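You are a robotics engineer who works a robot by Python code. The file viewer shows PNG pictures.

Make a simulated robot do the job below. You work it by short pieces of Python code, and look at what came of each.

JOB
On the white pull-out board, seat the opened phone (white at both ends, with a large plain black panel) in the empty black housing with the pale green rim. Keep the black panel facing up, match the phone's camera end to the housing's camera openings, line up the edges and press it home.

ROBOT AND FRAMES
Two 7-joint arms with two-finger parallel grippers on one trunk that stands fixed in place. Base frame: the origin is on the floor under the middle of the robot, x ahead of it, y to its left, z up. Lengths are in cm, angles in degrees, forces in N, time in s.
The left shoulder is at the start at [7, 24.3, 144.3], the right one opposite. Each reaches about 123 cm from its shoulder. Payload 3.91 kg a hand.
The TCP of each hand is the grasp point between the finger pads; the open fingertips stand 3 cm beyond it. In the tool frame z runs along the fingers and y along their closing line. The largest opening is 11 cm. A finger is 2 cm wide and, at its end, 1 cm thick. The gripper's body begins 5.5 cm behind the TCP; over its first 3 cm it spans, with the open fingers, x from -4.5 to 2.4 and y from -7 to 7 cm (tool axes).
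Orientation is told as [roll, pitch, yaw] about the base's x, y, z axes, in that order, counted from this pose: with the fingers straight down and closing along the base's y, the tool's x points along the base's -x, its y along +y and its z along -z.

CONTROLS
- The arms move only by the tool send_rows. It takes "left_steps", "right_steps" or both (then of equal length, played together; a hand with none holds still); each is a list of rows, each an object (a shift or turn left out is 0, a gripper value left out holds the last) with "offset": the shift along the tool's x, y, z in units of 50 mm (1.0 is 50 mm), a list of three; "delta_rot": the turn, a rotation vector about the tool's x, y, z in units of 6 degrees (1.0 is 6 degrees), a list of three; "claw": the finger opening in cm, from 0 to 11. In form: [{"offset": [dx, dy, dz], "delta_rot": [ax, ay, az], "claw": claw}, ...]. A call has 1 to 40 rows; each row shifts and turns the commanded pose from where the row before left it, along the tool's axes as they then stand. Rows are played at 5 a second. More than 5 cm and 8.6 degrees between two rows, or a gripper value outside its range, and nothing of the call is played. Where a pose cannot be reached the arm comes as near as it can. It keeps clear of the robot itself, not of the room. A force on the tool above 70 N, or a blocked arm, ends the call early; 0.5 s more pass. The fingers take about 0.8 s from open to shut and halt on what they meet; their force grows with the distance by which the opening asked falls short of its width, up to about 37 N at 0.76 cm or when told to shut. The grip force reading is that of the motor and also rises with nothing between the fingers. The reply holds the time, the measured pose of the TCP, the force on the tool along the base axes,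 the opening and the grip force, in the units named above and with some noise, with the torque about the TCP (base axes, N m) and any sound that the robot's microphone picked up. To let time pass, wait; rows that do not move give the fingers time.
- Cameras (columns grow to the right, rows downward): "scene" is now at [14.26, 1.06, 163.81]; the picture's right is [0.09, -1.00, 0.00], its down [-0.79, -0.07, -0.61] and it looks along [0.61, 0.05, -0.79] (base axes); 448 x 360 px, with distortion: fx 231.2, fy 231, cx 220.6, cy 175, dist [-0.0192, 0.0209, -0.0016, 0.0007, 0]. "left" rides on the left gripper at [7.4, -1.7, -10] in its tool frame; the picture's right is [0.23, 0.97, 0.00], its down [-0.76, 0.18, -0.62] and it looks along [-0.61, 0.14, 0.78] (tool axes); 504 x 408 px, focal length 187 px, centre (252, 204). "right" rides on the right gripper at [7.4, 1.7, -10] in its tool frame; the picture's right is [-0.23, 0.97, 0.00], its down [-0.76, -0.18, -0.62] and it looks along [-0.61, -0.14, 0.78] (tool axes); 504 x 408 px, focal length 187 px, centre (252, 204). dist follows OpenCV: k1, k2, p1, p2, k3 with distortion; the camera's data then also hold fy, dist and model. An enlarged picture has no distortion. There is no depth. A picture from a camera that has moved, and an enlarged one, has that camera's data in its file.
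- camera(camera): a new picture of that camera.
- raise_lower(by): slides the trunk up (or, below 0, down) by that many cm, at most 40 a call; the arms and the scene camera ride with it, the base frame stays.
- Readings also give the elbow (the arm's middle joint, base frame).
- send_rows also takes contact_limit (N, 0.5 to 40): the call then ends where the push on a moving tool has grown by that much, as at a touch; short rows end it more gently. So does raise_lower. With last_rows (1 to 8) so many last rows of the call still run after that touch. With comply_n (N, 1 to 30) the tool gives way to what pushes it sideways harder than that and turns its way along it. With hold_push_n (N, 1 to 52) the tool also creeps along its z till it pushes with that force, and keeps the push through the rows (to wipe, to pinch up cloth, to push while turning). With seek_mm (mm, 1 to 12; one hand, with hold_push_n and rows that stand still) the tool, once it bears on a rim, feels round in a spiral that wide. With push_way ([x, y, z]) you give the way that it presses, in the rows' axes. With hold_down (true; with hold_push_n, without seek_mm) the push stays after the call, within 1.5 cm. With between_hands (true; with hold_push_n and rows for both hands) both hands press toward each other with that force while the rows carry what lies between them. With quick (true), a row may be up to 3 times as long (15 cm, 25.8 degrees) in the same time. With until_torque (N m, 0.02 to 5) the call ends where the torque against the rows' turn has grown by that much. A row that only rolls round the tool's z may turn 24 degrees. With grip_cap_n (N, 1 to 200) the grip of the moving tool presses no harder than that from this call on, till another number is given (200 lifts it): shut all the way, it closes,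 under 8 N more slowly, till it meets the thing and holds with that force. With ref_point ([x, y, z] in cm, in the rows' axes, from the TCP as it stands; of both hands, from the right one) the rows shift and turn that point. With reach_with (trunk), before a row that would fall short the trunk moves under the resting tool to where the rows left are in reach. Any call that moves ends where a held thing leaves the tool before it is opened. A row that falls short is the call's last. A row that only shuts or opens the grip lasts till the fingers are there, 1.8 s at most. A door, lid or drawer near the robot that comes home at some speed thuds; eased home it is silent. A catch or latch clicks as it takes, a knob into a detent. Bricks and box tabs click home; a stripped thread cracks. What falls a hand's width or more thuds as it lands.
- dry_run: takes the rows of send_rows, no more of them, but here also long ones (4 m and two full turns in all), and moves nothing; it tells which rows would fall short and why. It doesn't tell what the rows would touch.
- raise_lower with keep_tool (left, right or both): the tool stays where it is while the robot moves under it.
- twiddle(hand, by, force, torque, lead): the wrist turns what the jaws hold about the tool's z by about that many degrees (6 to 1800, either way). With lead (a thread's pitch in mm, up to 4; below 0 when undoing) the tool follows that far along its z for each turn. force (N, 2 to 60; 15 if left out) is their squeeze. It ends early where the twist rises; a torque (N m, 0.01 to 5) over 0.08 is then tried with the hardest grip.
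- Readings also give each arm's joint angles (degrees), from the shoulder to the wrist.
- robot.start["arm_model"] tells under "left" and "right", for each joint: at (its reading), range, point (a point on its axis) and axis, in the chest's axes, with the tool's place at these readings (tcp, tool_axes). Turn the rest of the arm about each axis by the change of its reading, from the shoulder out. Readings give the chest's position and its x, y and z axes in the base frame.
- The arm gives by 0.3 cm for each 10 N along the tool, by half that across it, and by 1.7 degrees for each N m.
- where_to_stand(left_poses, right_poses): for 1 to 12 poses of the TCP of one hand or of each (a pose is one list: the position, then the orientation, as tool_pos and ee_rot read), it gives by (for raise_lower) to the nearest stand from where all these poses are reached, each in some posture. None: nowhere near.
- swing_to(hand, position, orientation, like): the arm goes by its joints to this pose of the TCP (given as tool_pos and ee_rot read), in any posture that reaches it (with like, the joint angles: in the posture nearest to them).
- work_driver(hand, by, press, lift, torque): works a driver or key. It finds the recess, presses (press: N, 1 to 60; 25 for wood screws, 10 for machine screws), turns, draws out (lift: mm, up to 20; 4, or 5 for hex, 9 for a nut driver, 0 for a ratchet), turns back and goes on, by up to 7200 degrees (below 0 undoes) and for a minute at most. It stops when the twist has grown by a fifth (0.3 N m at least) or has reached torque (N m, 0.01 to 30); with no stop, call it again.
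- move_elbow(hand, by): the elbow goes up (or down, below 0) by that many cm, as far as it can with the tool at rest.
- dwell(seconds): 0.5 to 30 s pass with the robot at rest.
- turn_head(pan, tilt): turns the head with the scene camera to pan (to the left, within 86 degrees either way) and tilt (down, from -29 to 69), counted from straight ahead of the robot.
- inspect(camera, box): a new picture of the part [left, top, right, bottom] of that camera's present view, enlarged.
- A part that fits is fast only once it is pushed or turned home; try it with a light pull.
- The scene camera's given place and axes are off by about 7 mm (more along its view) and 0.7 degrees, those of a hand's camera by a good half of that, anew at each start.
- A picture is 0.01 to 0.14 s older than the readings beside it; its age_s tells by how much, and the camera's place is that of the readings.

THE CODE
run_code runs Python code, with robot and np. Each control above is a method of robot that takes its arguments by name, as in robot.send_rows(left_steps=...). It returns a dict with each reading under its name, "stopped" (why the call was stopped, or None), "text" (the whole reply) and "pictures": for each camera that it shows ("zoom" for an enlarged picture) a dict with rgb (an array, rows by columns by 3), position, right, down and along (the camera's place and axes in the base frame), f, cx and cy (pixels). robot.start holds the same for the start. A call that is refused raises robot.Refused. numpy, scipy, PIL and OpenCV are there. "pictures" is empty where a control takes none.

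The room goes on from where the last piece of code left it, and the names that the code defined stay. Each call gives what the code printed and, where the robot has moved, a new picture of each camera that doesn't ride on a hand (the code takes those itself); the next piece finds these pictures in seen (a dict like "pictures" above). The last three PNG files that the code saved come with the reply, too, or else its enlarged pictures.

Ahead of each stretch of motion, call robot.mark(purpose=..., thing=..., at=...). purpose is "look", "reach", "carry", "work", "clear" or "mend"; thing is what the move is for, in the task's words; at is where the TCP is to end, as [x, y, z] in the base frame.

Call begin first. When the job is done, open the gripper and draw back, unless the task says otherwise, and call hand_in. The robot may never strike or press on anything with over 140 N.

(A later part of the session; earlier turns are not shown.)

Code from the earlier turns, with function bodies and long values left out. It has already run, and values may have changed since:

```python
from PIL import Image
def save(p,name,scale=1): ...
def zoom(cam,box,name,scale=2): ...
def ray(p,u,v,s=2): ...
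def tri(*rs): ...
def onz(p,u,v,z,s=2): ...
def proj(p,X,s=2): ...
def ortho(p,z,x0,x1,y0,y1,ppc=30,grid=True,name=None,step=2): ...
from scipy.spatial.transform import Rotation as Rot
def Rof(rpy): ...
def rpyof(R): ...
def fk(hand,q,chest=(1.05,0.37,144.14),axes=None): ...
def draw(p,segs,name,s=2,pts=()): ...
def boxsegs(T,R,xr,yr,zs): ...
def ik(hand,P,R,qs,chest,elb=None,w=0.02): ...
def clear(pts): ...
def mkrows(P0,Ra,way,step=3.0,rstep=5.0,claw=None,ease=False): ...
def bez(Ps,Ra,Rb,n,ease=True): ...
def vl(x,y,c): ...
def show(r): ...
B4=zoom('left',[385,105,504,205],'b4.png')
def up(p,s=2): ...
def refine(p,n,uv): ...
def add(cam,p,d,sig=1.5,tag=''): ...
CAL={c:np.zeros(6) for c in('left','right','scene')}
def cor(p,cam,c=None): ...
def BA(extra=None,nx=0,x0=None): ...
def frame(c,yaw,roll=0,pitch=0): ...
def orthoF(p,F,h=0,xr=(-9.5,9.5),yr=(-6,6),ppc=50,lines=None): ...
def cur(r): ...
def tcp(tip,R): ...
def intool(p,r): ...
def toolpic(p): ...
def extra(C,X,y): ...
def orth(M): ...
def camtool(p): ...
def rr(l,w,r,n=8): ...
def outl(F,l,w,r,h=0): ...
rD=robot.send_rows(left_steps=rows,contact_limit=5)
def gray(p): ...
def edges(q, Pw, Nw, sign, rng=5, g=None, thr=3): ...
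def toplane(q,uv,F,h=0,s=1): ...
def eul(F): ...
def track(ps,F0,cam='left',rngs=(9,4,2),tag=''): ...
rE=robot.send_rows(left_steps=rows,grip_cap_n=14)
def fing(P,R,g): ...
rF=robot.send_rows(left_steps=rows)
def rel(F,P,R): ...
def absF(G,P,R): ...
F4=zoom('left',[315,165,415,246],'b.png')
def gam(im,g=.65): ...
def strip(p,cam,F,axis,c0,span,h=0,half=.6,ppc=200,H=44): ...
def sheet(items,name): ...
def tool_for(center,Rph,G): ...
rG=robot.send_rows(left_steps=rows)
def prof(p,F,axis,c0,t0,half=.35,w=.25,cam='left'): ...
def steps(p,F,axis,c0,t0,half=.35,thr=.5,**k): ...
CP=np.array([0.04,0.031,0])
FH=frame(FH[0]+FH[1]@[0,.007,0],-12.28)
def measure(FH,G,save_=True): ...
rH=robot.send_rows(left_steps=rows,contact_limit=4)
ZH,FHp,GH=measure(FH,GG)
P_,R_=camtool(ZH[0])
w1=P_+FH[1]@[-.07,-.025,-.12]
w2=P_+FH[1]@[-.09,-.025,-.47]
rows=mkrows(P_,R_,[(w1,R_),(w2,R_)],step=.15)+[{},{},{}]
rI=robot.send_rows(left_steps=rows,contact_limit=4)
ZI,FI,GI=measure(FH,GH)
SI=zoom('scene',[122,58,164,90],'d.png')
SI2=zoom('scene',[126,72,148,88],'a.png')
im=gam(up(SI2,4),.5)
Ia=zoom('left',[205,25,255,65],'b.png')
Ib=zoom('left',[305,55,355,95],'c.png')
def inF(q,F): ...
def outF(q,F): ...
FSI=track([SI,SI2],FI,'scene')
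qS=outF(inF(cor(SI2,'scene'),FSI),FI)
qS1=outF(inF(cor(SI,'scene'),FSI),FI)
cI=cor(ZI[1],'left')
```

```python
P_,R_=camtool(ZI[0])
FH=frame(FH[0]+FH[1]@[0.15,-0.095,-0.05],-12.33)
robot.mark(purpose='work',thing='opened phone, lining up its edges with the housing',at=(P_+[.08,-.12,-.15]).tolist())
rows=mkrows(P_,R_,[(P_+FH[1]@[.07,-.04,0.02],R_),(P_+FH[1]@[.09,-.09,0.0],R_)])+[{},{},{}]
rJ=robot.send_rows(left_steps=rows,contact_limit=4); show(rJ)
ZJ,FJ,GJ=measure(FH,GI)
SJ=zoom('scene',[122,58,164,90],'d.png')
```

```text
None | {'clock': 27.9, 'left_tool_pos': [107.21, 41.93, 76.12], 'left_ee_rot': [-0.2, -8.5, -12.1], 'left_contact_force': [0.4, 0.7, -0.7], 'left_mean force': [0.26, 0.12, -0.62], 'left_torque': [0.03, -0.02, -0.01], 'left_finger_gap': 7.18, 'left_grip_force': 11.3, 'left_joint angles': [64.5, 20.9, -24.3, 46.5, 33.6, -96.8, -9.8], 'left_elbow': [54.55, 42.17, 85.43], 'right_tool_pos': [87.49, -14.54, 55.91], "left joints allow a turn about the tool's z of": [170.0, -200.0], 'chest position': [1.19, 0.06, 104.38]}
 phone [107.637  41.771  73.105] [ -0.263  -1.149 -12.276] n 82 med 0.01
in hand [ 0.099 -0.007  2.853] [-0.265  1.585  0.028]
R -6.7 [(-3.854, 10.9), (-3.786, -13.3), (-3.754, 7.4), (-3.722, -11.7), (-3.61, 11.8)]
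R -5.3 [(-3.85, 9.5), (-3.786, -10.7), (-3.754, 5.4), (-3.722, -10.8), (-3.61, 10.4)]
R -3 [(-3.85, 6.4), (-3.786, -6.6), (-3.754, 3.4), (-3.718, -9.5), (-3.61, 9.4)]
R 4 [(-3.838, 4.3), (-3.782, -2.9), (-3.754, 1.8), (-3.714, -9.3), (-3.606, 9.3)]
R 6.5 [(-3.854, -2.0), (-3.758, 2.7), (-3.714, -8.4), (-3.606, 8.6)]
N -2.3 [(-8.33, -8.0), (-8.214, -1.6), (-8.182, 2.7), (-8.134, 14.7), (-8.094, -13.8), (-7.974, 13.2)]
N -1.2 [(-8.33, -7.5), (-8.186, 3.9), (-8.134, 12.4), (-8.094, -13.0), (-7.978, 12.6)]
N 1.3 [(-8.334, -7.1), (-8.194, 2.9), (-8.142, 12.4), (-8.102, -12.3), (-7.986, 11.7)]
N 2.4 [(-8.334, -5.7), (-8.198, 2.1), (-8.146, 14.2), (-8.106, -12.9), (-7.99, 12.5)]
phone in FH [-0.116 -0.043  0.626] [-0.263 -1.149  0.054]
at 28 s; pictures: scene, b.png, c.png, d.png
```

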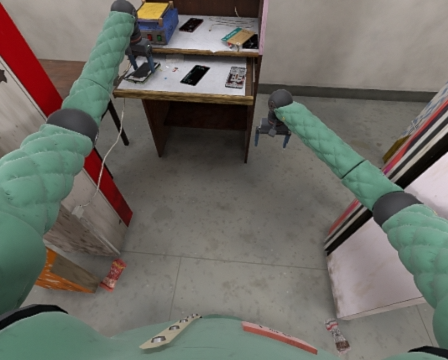

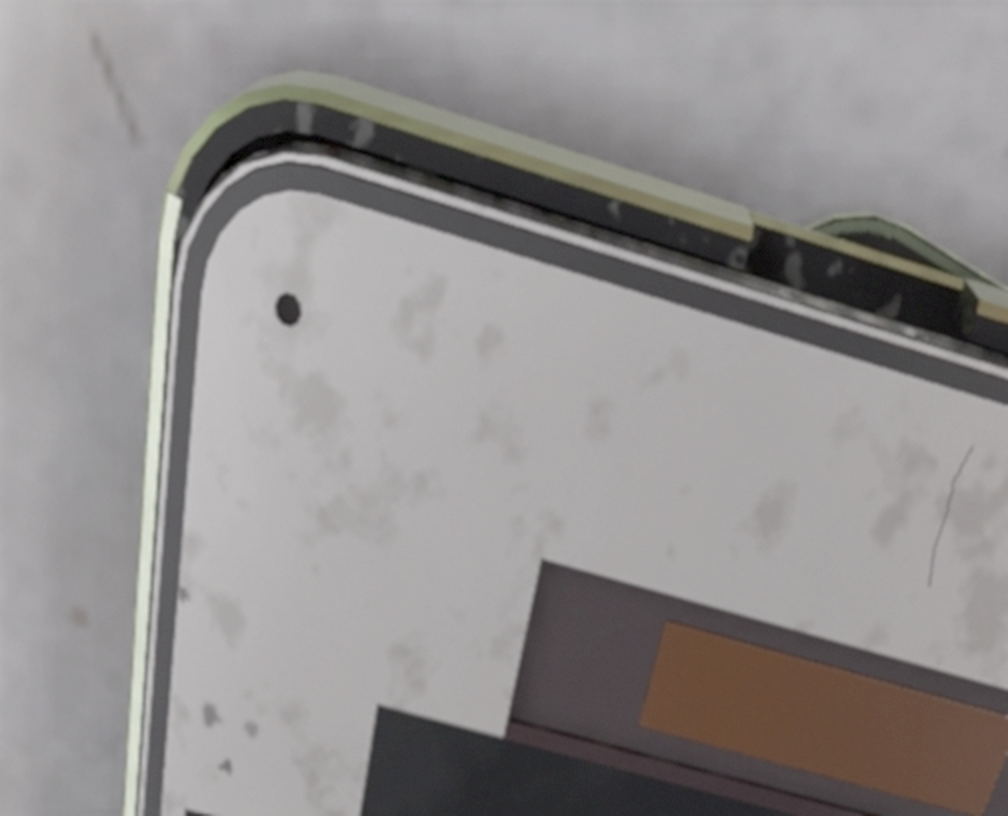

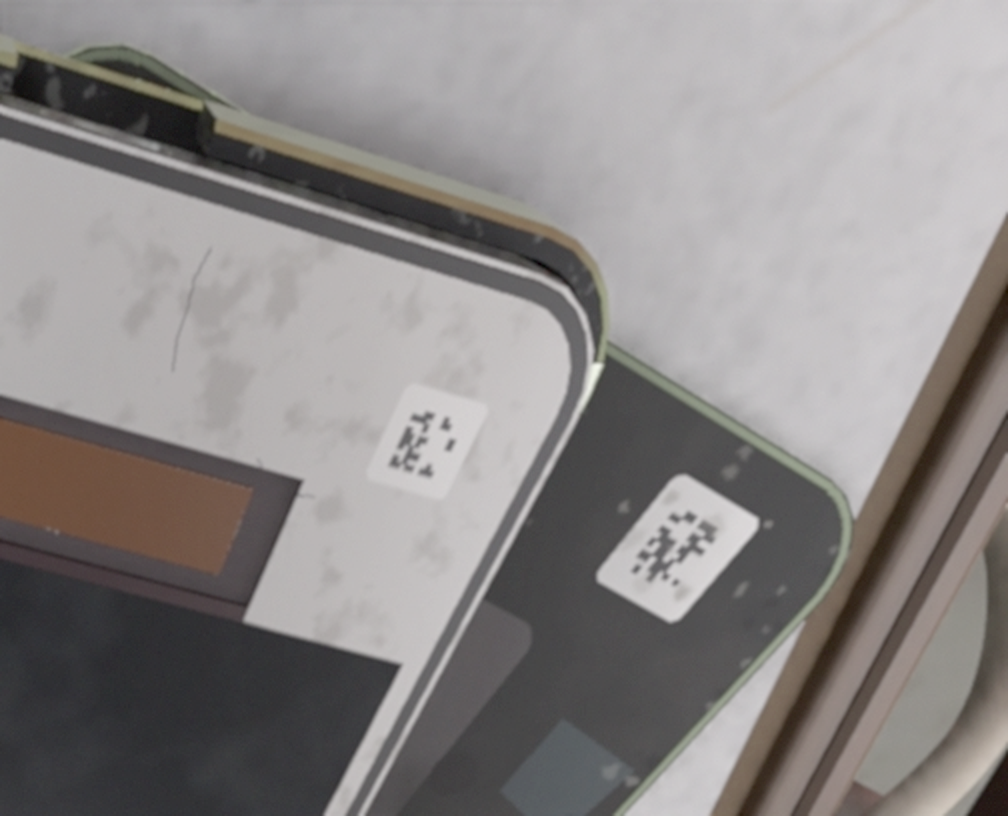

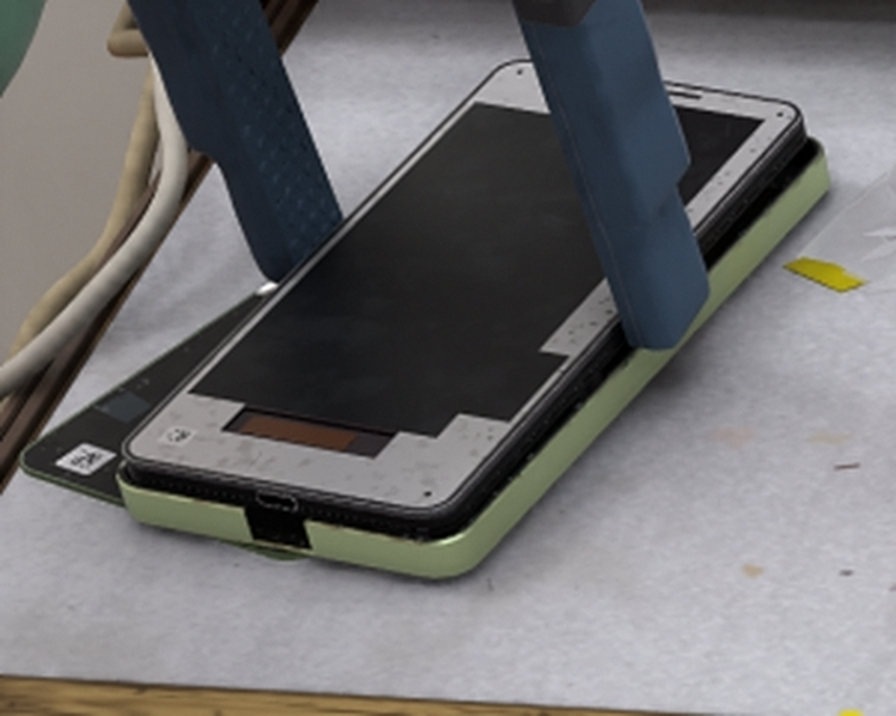

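```python
P_,R_=camtool(ZJ[0])
FH=frame(FH[0]+FH[1]@[-0.124,-0.06,0],-12.28)
robot.mark(purpose='carry',thing='opened phone',at=(P_+[0,0,-.14]).tolist())
rows=mkrows(P_,R_,[(P_+FH[1]@[0,-.005,-.14],R_)],step=.08)+[{},{},{}]
rK=robot.send_rows(left_steps=rows,contact_limit=4); show(rK)
ZK,FK,GK=measure(FH,GJ)
SK=zoom('scene',[122,58,164,90],'d.png')
```

```text
None | {'clock': 29.1, 'left_tool_pos': [107.39, 41.86, 75.94], 'left_ee_rot': [-0.1, -8.5, -12.1], 'left_contact_force': [-0.4, 0.5, 3.0], 'left_mean force': [-0.53, 0.37, 1.32], 'left_torque': [0.05, 0.01, 0.0], 'left_finger_gap': 7.18, 'left_grip_force': 11.1, 'left_joint angles': [64.5, 20.8, -24.3, 46.4, 33.5, -96.7, -9.8], 'left_elbow': [54.66, 42.1, 85.27], 'right_tool_pos': [87.48, -14.54, 55.91], "left joints allow a turn about the tool's z of": [170.0, -200.0], 'chest position': [1.16, 0.05, 104.39]}
 phone [107.727  41.796  73.097] [ -0.149  -1.113 -12.21 ] n 82 med 0.01
in hand [ 0.1   -0.007  2.852] [-0.266  1.598  0.029]
R -6.7 [(-3.734, 11.1), (-3.67, -8.6), (-3.618, -12.1)]
R -5.3 [(-3.73, 10.2), (-3.666, -6.2), (-3.614, -11.1)]
R -3 [(-3.718, 6.7), (-3.614, -8.9)]
R 4 [(-3.694, 6.9), (-3.61, -9.8)]
R 6.5 [(-3.71, -1.7), (-3.658, 2.9), (-3.602, -9.9)]
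N -2.3 [(-8.222, 2.8), (-8.15, -3.2), (-8.09, -8.5), (-7.966, 1.7)]
N -1.2 [(-8.226, 3.6), (-8.154, -4.5), (-8.094, -7.8), (-7.974, 3.0)]
N 1.3 [(-8.23, 2.5), (-8.162, -3.1), (-8.098, -6.6), (-7.982, 2.7)]
N 2.4 [(-8.234, 2.4), (-8.162, -4.0), (-8.102, -5.8), (-7.982, 2.2)]
phone in FH [0.091 0.061 0.617] [-0.149 -1.113  0.07 ]
at 29 s; pictures: scene, b.png, c.png, d.png
```

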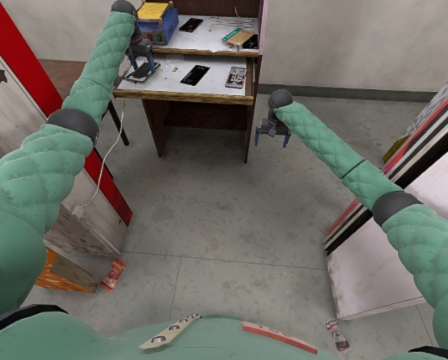

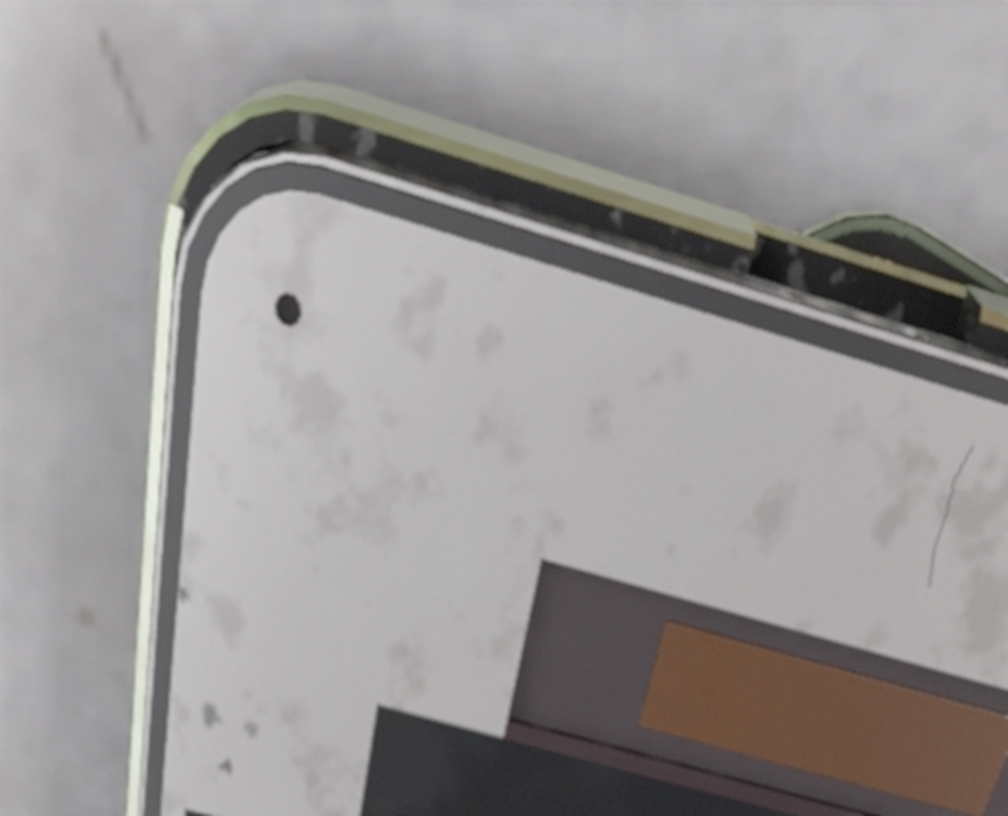

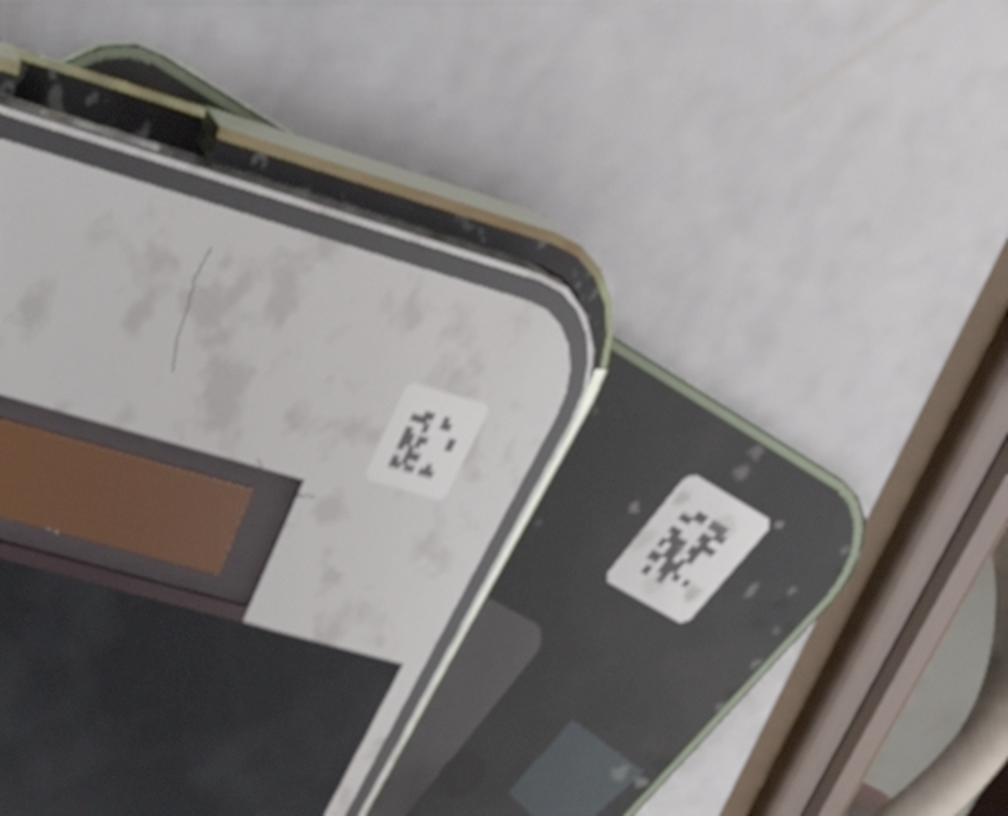

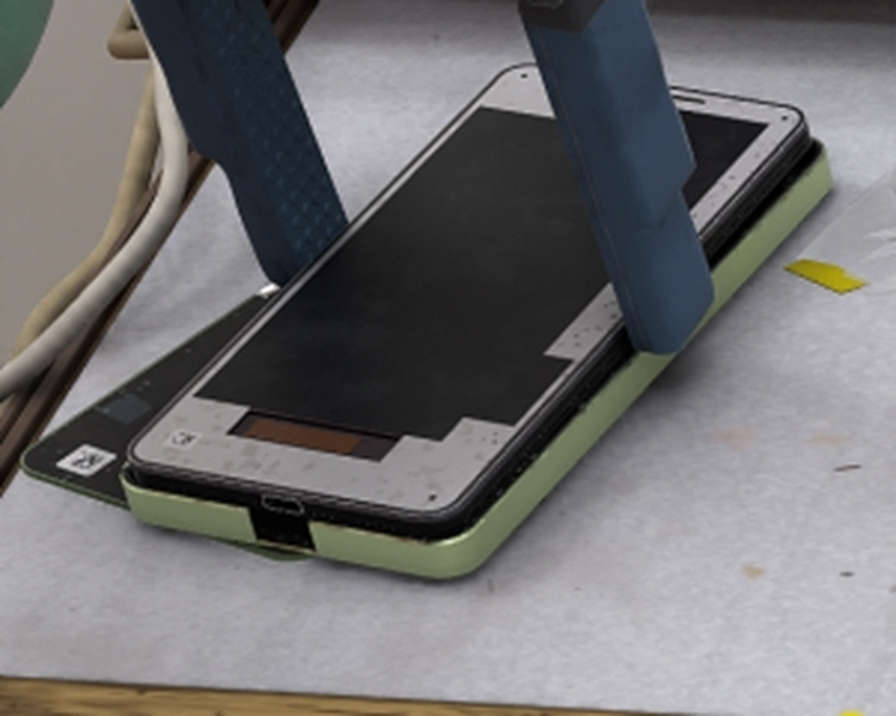

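```python
P_,R_=camtool(ZK[0])
FH=frame(FH[0]+FH[1]@[0.11,0.083,0.06],-12.12)
robot.mark(purpose='clear',thing='opened phone',at=(P_+[0,0,1.1]).tolist())
rows=mkrows(P_,R_,[(P_+[0,0,.04],R_)],claw=7.9)+[{'claw':7.9},{}]+mkrows(P_,R_,bez([P_,P_+[0,0,1.05]],R_,R_,3))
rL=robot.send_rows(left_steps=rows); print(rL['text'])
ZL,FL,GL=measure(FH,rel((FH[0]+[0,0,.2]-FH[1]@CP,FH[1]),P_+[0,0,1.05],R_))
SL=zoom('scene',[122,58,164,90],'d.png')
Image.fromarray(gam(up(ZL[0]))).save('e.png');Image.fromarray(gam(up(ZL[1]))).save('f.png')
```

```text
clock: 31.0
left_tool_pos: [107.36, 41.8, 76.92]
left_ee_rot: [-0.1, -8.4, -12.1]
left_contact_force: [-0.5, -0.4, 0.1]
left_torque: [-0.01, -0.01, 0.0]
left_finger_gap: 7.91
left_grip_force: 0.1
left_joint angles: [64.8, 21.0, -24.2, 47.0, 33.6, -97.6, -9.7]
left_elbow: [54.71, 42.03, 85.64]
right_tool_pos: [87.49, -14.54, 55.91]
right_ee_rot: [-0.1, 0.1, 0.1]
right_contact_force: [-0.1, 0.9, -0.2]
right_torque: [0.03, 0.01, -0.03]
right_finger_gap: 10.99
right_grip_force: 0.0
right_joint angles: [47.5, 23.7, -50.7, 78.8, -131.9, 97.2, -141.5]
right_elbow: [45.9, -43.33, 72.06]
left joints allow a turn about the tool's z of: [170.0, -200.0]
trunk travel left (down, up): [-48.8, 45.2]
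chest position: [1.18, 0.06, 104.38]
chest axes: [[0.9999, 0.0, -0.0117], [0.0, 1.0, -0.0008], [0.0117, 0.0008, 0.9999]]
head pan, tilt: [5.0, 51.8]
 phone [107.769  41.852  72.287] [ -0.     -0.055 -12.034] n 82 med 0.01
in hand [0.198 0.106 4.549] [0.016 2.583 0.188]
R -6.7 [(-3.774, 10.3), (-3.702, -17.4), (-3.622, -2.2), (-3.578, 14.2)]
R -5.3 [(-3.774, 9.5), (-3.698, -16.2), (-3.618, -1.6), (-3.574, 13.4)]
R -3 [(-3.77, 8.1), (-3.694, -12.6), (-3.614, -3.1), (-3.57, 11.0)]
R 4 [(-3.754, 7.9), (-3.678, -13.2), (-3.594, -3.8), (-3.562, 6.3)]
R 6.5 [(-3.738, 2.8), (-3.674, -10.4), (-3.594, -2.2), (-3.562, 3.6)]
N -2.3 [(-8.302, -3.1), (-8.242, -6.7), (-8.106, 15.2), (-8.066, -13.7), (-7.966, 7.4)]
N -1.2 [(-8.302, -4.2), (-8.242, -6.1), (-8.11, 13.8), (-8.07, -12.9), (-7.966, 9.5)]
N 1.3 [(-8.306, -2.8), (-8.246, -6.0), (-8.118, 11.2), (-8.078, -10.3), (-7.97, 10.0)]
N 2.4 [(-8.306, -3.7), (-8.246, -4.3), (-8.118, 12.2), (-8.078, -10.8), (-7.974, 11.0)]
phone in FH [ 0.01   0.041 -0.253] [-0.    -0.055  0.086]
at 31 s; pictures: scene, d.png, e.png, f.png
```

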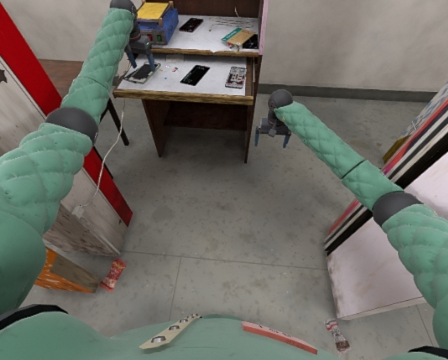

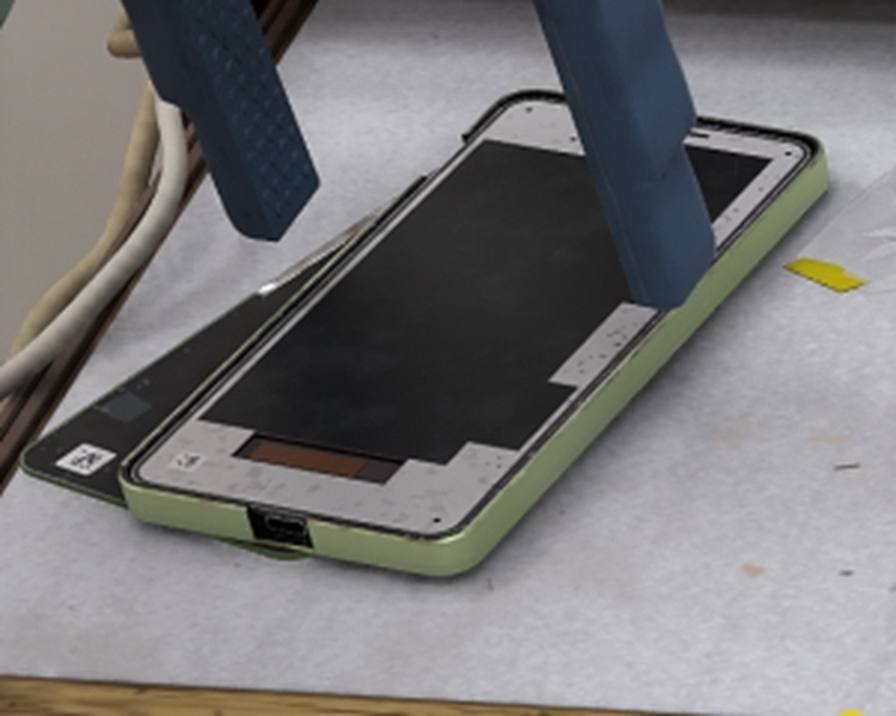

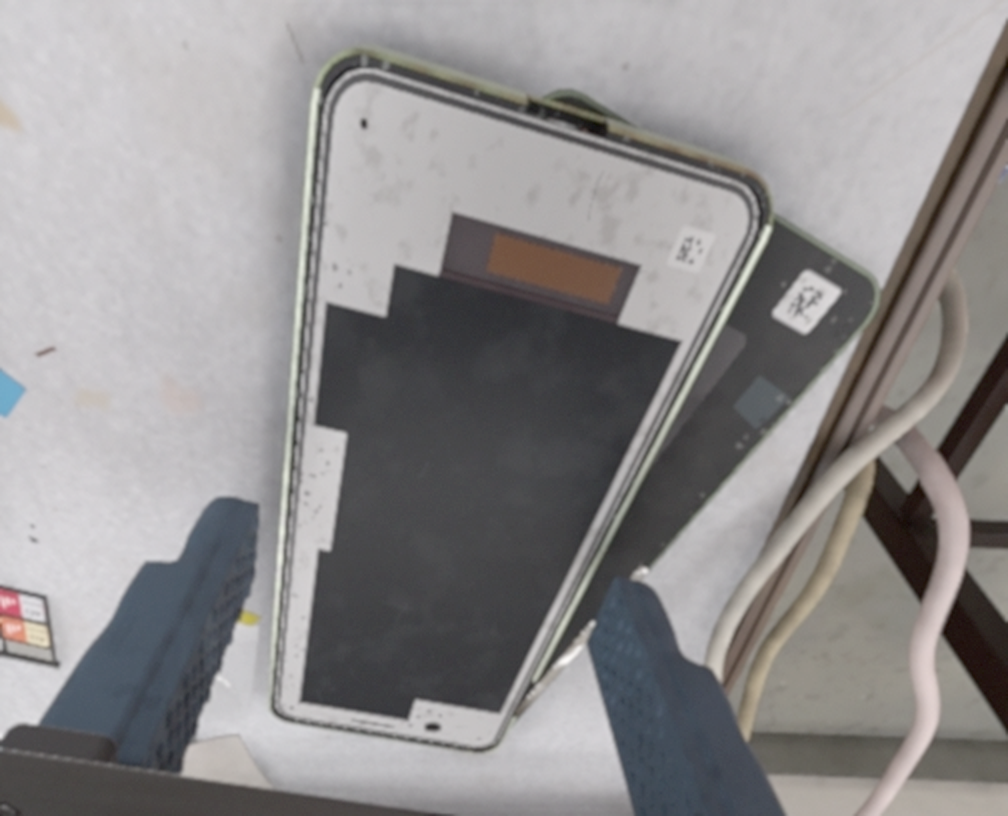

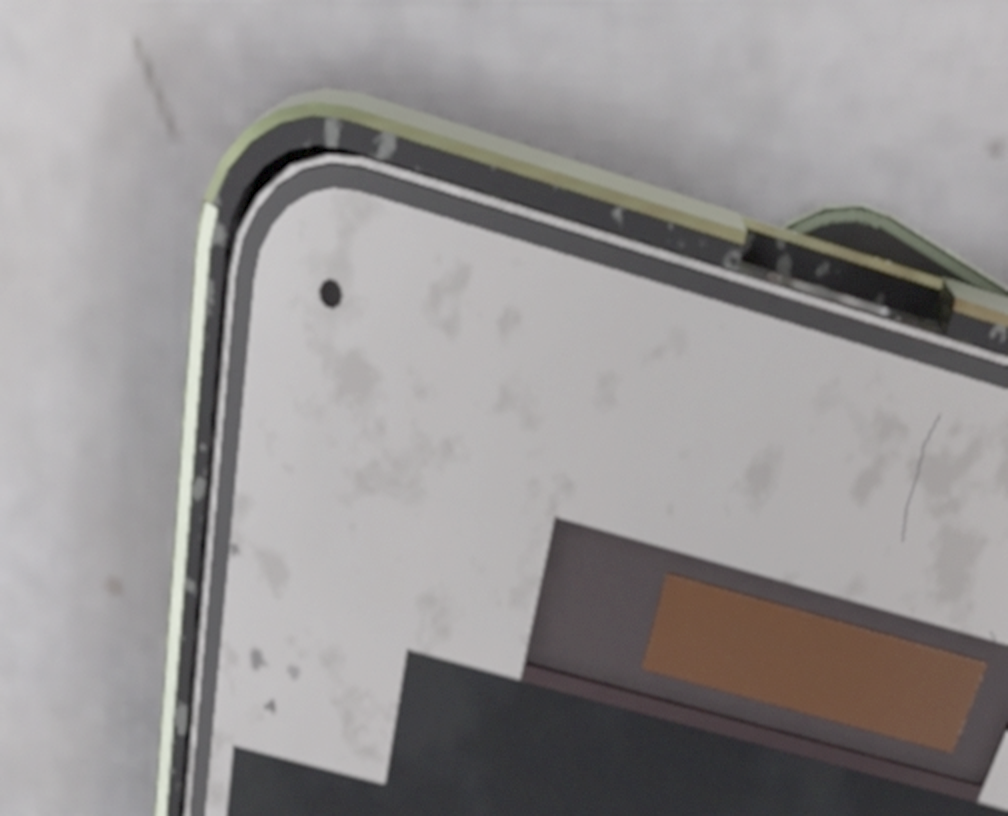

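```python
P_,R_=camtool(ZL[0])
goal=P_+FH[1]@[0.7,0.3,-1.2]
robot.mark(purpose='work',thing='opened phone, pressing it home',at=goal.tolist())
w=bez([P_,P_+FH[1]@[0.7,0.3,-0.1],P_+FH[1]@[0.7,0.3,-0.75]],R_,R_,5)+[(P_+FH[1]@[0.7,0.3,-z],R_) for z in np.arange(.95,1.9,.15)]
rows=mkrows(P_,R_,w,claw=1.3)
rM=robot.send_rows(left_steps=rows,contact_limit=5);show(rM)
dn=(R_.T@[0,0,-1]).tolist()
rN=robot.send_rows(left_steps=[{}]*8,hold_push_n=20,push_way=dn);print(rN['text'])
ZN,FN,GN=measure(FH,rel(FL,*camtool(robot.camera(camera='left')['pictures']['left'])))
SN=zoom('scene',[122,58,164,90],'d.png')
Image.fromarray(gam(up(ZN[0]))).save('e.png');Image.fromarray(gam(up(ZN[1]))).save('f.png')
```

```text
stopped in row 10 (left hand): the force on the tool changed by as much as was asked; the commanded pose now lies on the row's line, as far along as the tool got | {'clock': 33.6, 'left_tool_pos': [108.0, 42.01, 76.02], 'left_ee_rot': [0.2, -8.7, -12.3], 'left_contact_force': [0.7, 0.9, 1.2], 'left_torque': [0.04, -0.01, 0.0], 'left_finger_gap': 4.29, 'left_grip_force': 0.4, 'left_joint angles': [65.5, 20.4, -24.5, 44.3, 33.1, -95.8, -10.6], 'left_elbow': [54.91, 41.43, 86.39], 'right_tool_pos': [87.49, -14.54, 55.91], "left joints allow a turn about the tool's z of": [160.0, -200.0], 'chest position': [1.18, 0.05, 104.38]}
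clock: 35.9
left_tool_pos: [108.03, 41.94, 75.9]
left_ee_rot: [0.3, -8.5, -12.3]
left_contact_force: [0.5, 0.1, 20.4]
left_mean force: [-0.45, 0.12, 16.93]
left_torque: [0.01, 0.08, 0.06]
left_finger_gap: 1.94
left_grip_force: 5.1
left_joint angles: [65.8, 20.0, -24.5, 43.1, 32.9, -95.3, -11.2]
left_elbow: [54.88, 41.49, 86.14]
right_tool_pos: [87.47, -14.59, 55.91]
right_ee_rot: [-0.1, 0.1, 0.1]
right_contact_force: [-0.9, 0.8, -0.5]
right_mean force: [-0.14, 0.11, -0.06]
right_torque: [-0.02, -0.02, 0.0]
right_finger_gap: 10.99
right_grip_force: 0.0
right_joint angles: [47.5, 23.6, -50.7, 78.5, -131.9, 97.1, -141.7]
right_elbow: [45.96, -43.49, 71.88]
left joints allow a turn about the tool's z of: [160.0, -200.0]
trunk travel left (down, up): [-48.9, 45.1]
chest position: [1.0, -0.06, 104.38]
chest axes: [[1.0, 0.0, -0.0095], [0.0, 1.0, 0.0003], [0.0095, -0.0003, 1.0]]
head pan, tilt: [5.0, 51.8]
 phone [107.546  41.557  72.813] [  5.117   3.399 -11.07 ] n 41 med 0.13
in hand [ 0.944 -0.488  2.898] [4.823 6.333 1.063]
R -6.7 [(-3.854, 14.5)]
R -5.3 [(-3.862, 13.0)]
R -3 [(-3.874, 10.1), (-3.718, -13.5)]
R 4 [(-3.914, 10.1)]
R 6.5 [(-3.93, 9.1)]
N -2.3 [(-8.058, -2.4), (-8.014, 22.0), (-7.978, -16.6)]
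N -1.2 [(-8.33, 3.3), (-8.282, 3.6), (-8.23, -4.8), (-8.182, -5.6), (-8.058, -3.4), (-8.01, 18.5), (-7.97, -15.9)]
N 1.3 [(-8.326, 2.8), (-8.258, 4.5), (-8.166, -6.4), (-8.038, -3.6), (-7.994, 16.5)]
N 2.4 [(-8.214, -3.7), (-8.158, -5.9), (-8.034, -4.1), (-7.982, 14.1)]
phone in FH [-0.147 -0.293  0.273] [5.117 3.399 1.05 ]
at 36 s; pictures: scene, d.png, e.png, f.png
```

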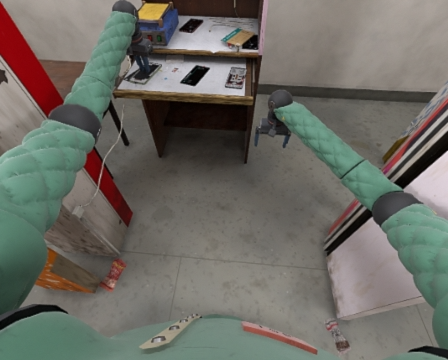

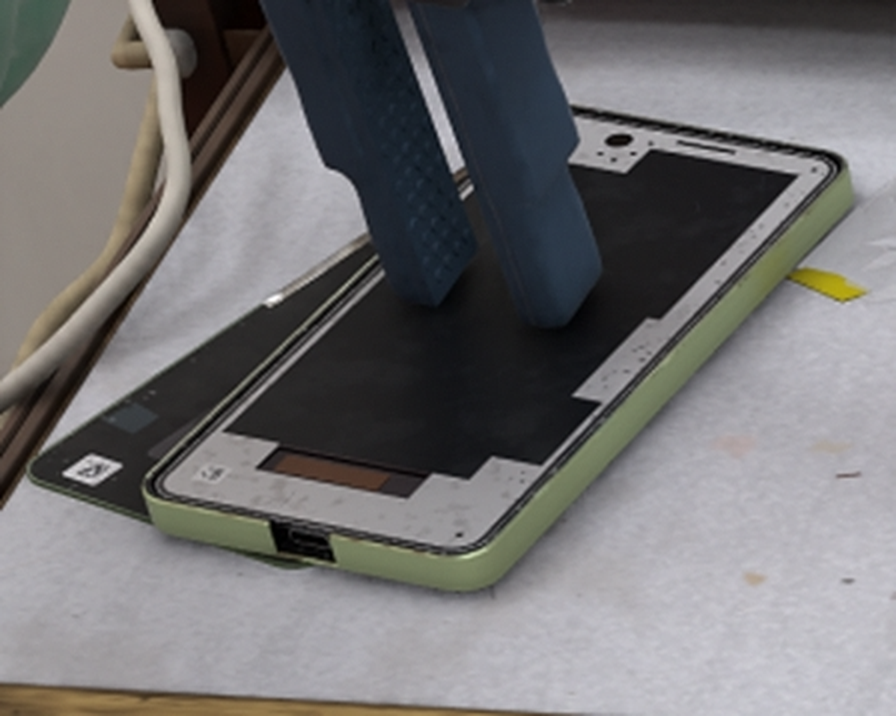

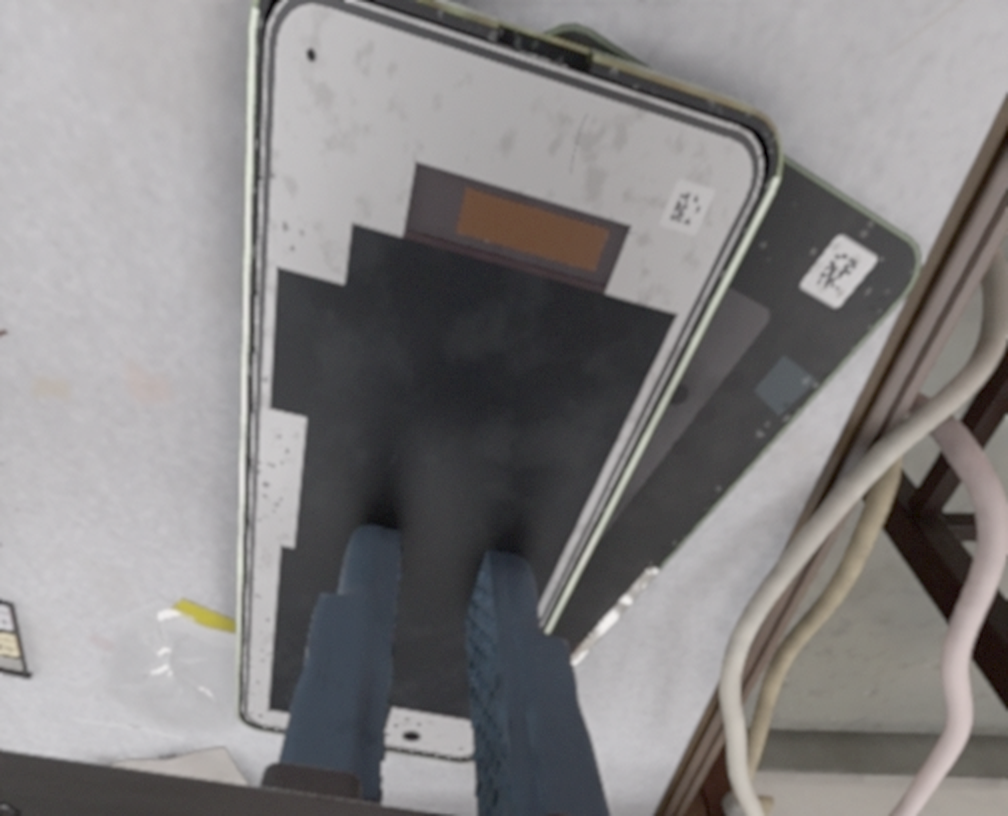

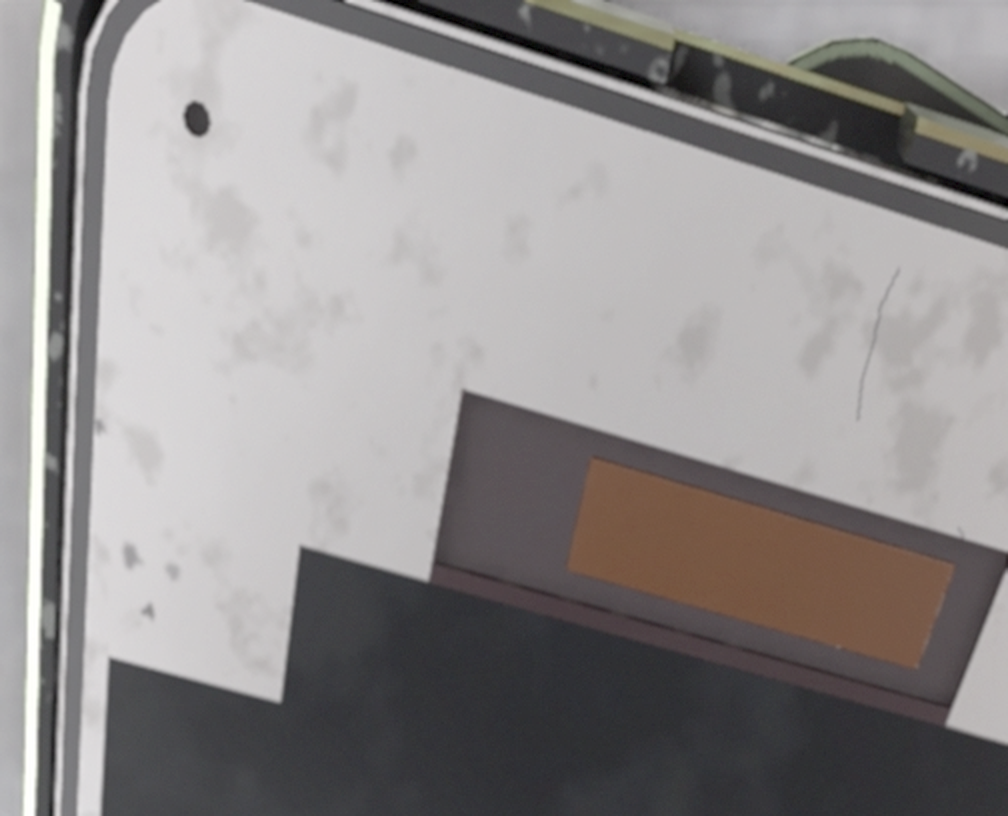

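```python
print([l for r_ in (rK,rL,rM,rN) for l in r_['text'].split('\n') if not l.startswith(('left','right','chest','head','trunk','clock'))])
N1=zoom('left',[140,5,430,240],'x.png')
FN=track(N1,(FL[0]+FH[1]@[.1,-.2,0],FL[1]@Rot.from_euler('z',-.5,degrees=True).as_matrix()),rngs=(4,3,2))
FSN=track(SN,FN,'scene',rngs=(9,4,4,2));FSL=track(SL,FL,'scene')
SN2=zoom('scene',[128,76,146,88],'x.png')
Image.fromarray(gam(up(SN2,4),.45)[450:1150,150:1500]).save('a.png')
for tag,p,F in(('before',SL,FSL),('after',SN,FSN)):
    print(tag)
    for h in(.1,.2):
        F_=(F[0]+F[1]@(CP+[0,0,h]),F[1])
        print(h,'N',steps(p,F_,'x',-8.2,-2,.3,thr=.6,w=.5,cam='scene'),'F',steps(p,F_,'x',8.2,-2.3,.3,thr=.6,w=.4,cam='scene'))
        print(h,'R',[steps(p,F_,'y',-3.75,t,.25,thr=.6,w=.5,cam='scene') for t in(-6,6.5)],'L',steps(p,F_,'y',3.75,-5.5,.25,thr=.6,w=.5,cam='scene'))
# depth of the empty pocket, from the earlier pictures
for n,a,b,c in(('floor dot',(342,538),(583,217),(1007-525,815-208)),('notch foot',(621,545),(426,212),(1007-335,815-205)),('notch top',(641,584),(421,183),(1007-319,815-181))):
    print(n,tri(ray(cor(F4,'left'),*a),ray(cor(B4,'left'),*c)))
```

```text
['heard: snap', "stopped in row 10 (left hand): the force on the tool changed by as much as was asked; the commanded pose now lies on the row's line, as far along as the tool got"]
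 phone [107.856  41.804  72.35 ] [ -0.238  -0.247 -12.647] n 35 med 0.08
 phone [107.296  41.291  72.584] [  0.184  -0.211 -12.601] n 69 med 0.09
 phone [107.344  41.772  72.626] [ -0.024  -0.174 -11.969] n 71 med 0.11
before
0.1 N [(-8.256, -3.0), (-8.04, 3.6)] F [(7.92, -1.2), (8.136, 3.4)]
0.1 R [[(-3.888, 1.0), (-3.78, -3.6), (-3.664, -0.7), (-3.564, 4.6)], [(-3.82, -2.5), (-3.732, 2.2), (-3.652, -2.8), (-3.556, 5.1)]] L [(3.512, -1.6), (3.636, 4.1), (3.756, -4.4)]
0.2 N [(-8.4, -2.9), (-8.184, 3.5)] F [(7.96, 3.4)]
0.2 R [[(-3.984, 0.8), (-3.888, -3.6), (-3.772, -0.7), (-3.672, 4.5)], [(-3.924, -2.3), (-3.84, 2.1), (-3.76, -2.8), (-3.664, 5.1)]] L [(3.524, 4.0), (3.636, -4.4)]
after
0.1 N [(-8.444, 0.8), (-8.308, -3.0), (-8.028, 3.3)] F [(7.916, -0.8), (8.084, 3.5)]
0.1 R [[(-3.944, 0.7), (-3.824, -3.0), (-3.672, -1.8), (-3.576, 4.7)], [(-3.796, -2.4), (-3.712, 1.1), (-3.644, -1.6), (-3.548, 5.0)]] L [(3.516, -2.1), (3.632, 4.3), (3.748, -3.5)]
0.2 N [(-8.448, -2.9), (-8.172, 3.3)] F [(7.928, 3.5)]
0.2 R [[(-3.928, -3.0), (-3.78, -1.6), (-3.684, 4.6)], [(-3.904, -2.4), (-3.824, 1.1), (-3.752, -1.7), (-3.656, 4.9)]] L [(3.524, 4.1), (3.628, -3.5)]
floor dot (array([112.467,  41.146,  72.072]), [0.01, 0.01])
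notch foot (array([112.399,  44.423,  72.133]), [0.02, 0.02])
notch top (array([112.512,  44.506,  72.629]), [0.02, 0.02])
at 36 s; pictures: x.png, a.png
```

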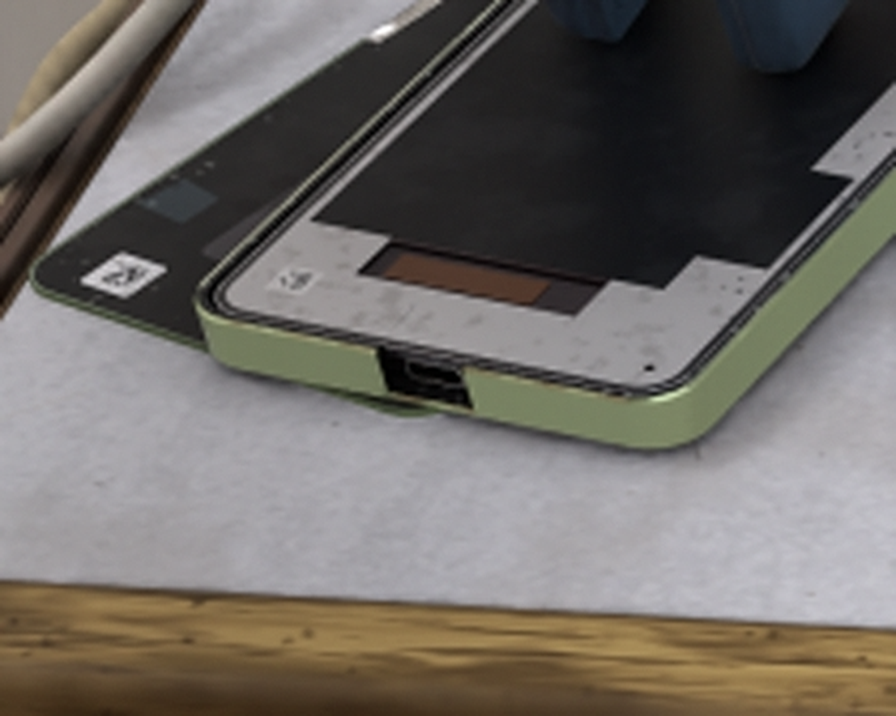

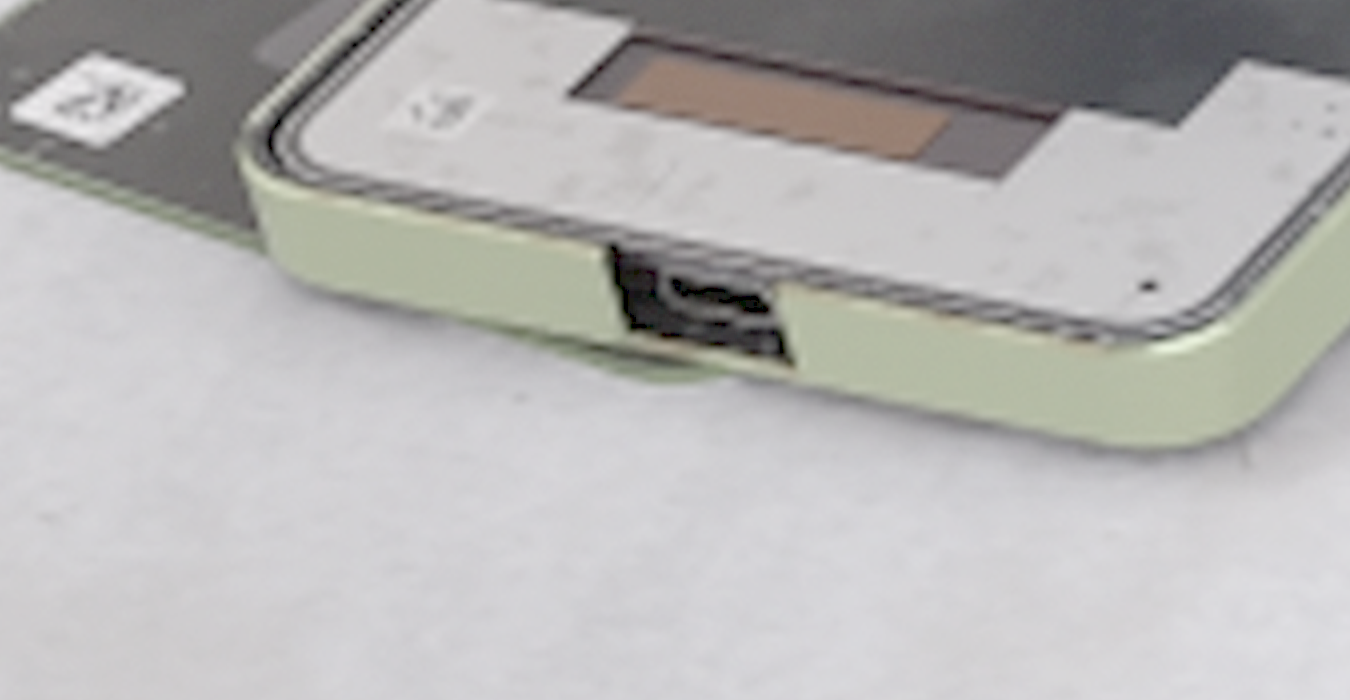

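```python
for n,r_ in dict(D=rD,E=rE,F=rF,G=rG,H=rH,I=rI,J=rJ,K=rK,L=rL,M=rM,N=rN).items(): print(n,r_.get('heard'))
```

```text
D None
E None
F None
G None
H None
I None
J None
K None
L None
M snap
N None
at 36 s; pictures: none, as the robot has not moved
```

```python
P_,R_=camtool(N1)
Pe=np.array([99,36,89.]);Re=Rof([0,-15,-12.3])
robot.mark(purpose='clear',thing='phone seated in the housing',at=Pe.tolist())
P1=P_+[0,0,1.4]
rows=mkrows(P_,R_,[(P_+[0,0,.25],R_),(P_+[0,0,.7],R_),(P1,R_)],claw=1.95)+mkrows(P1,R_,bez([P1,P1+[0,0,7],Pe],R_,Re,10),claw=11)
rO=robot.send_rows(left_steps=rows,grip_cap_n=200);print(rO['text'])
O1=zoom('left',[190,70,390,232],'x.png')
FO_=track(O1,FN)
Image.fromarray(up(O1)[::-1,::-1]).save('x.png')
SO=zoom('scene',[115,40,265,115],'y.png')
O2=zoom('left',[0,0,504,408],'z.png')
```

```text
clock: 39.2
left_tool_pos: [98.84, 35.78, 88.08]
left_ee_rot: [-0.2, -14.8, -11.8]
left_contact_force: [-0.3, -0.2, 0.2]
left_torque: [0.04, -0.04, 0.01]
left_finger_gap: 11.0
left_grip_force: 0.1
left_joint angles: [58.0, 23.6, -19.3, 75.3, 35.8, -110.3, 1.4]
left_elbow: [51.1, 44.8, 80.92]
right_tool_pos: [87.49, -14.55, 55.9]
right_ee_rot: [-0.1, 0.1, 0.1]
right_contact_force: [0.7, 0.1, -0.2]
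right_torque: [0.01, 0.02, -0.02]
right_finger_gap: 10.99
right_grip_force: 0.0
right_joint angles: [47.5, 23.7, -50.7, 78.7, -131.9, 97.1, -141.6]
right_elbow: [46.01, -43.52, 71.83]
left joints allow a turn about the tool's z of: [180.0, -180.0]
trunk travel left (down, up): [-48.9, 45.1]
chest position: [1.13, 0.1, 104.35]
chest axes: [[0.9999, 0.0, -0.0112], [0.0, 1.0, -0.0008], [0.0112, 0.0008, 0.9999]]
head pan, tilt: [5.0, 51.8]
 phone [108.078  42.372  72.28 ] [ -0.143  -0.099 -12.415] n 82 med 0.03
at 39 s; pictures: scene, x.png, y.png, z.png
```

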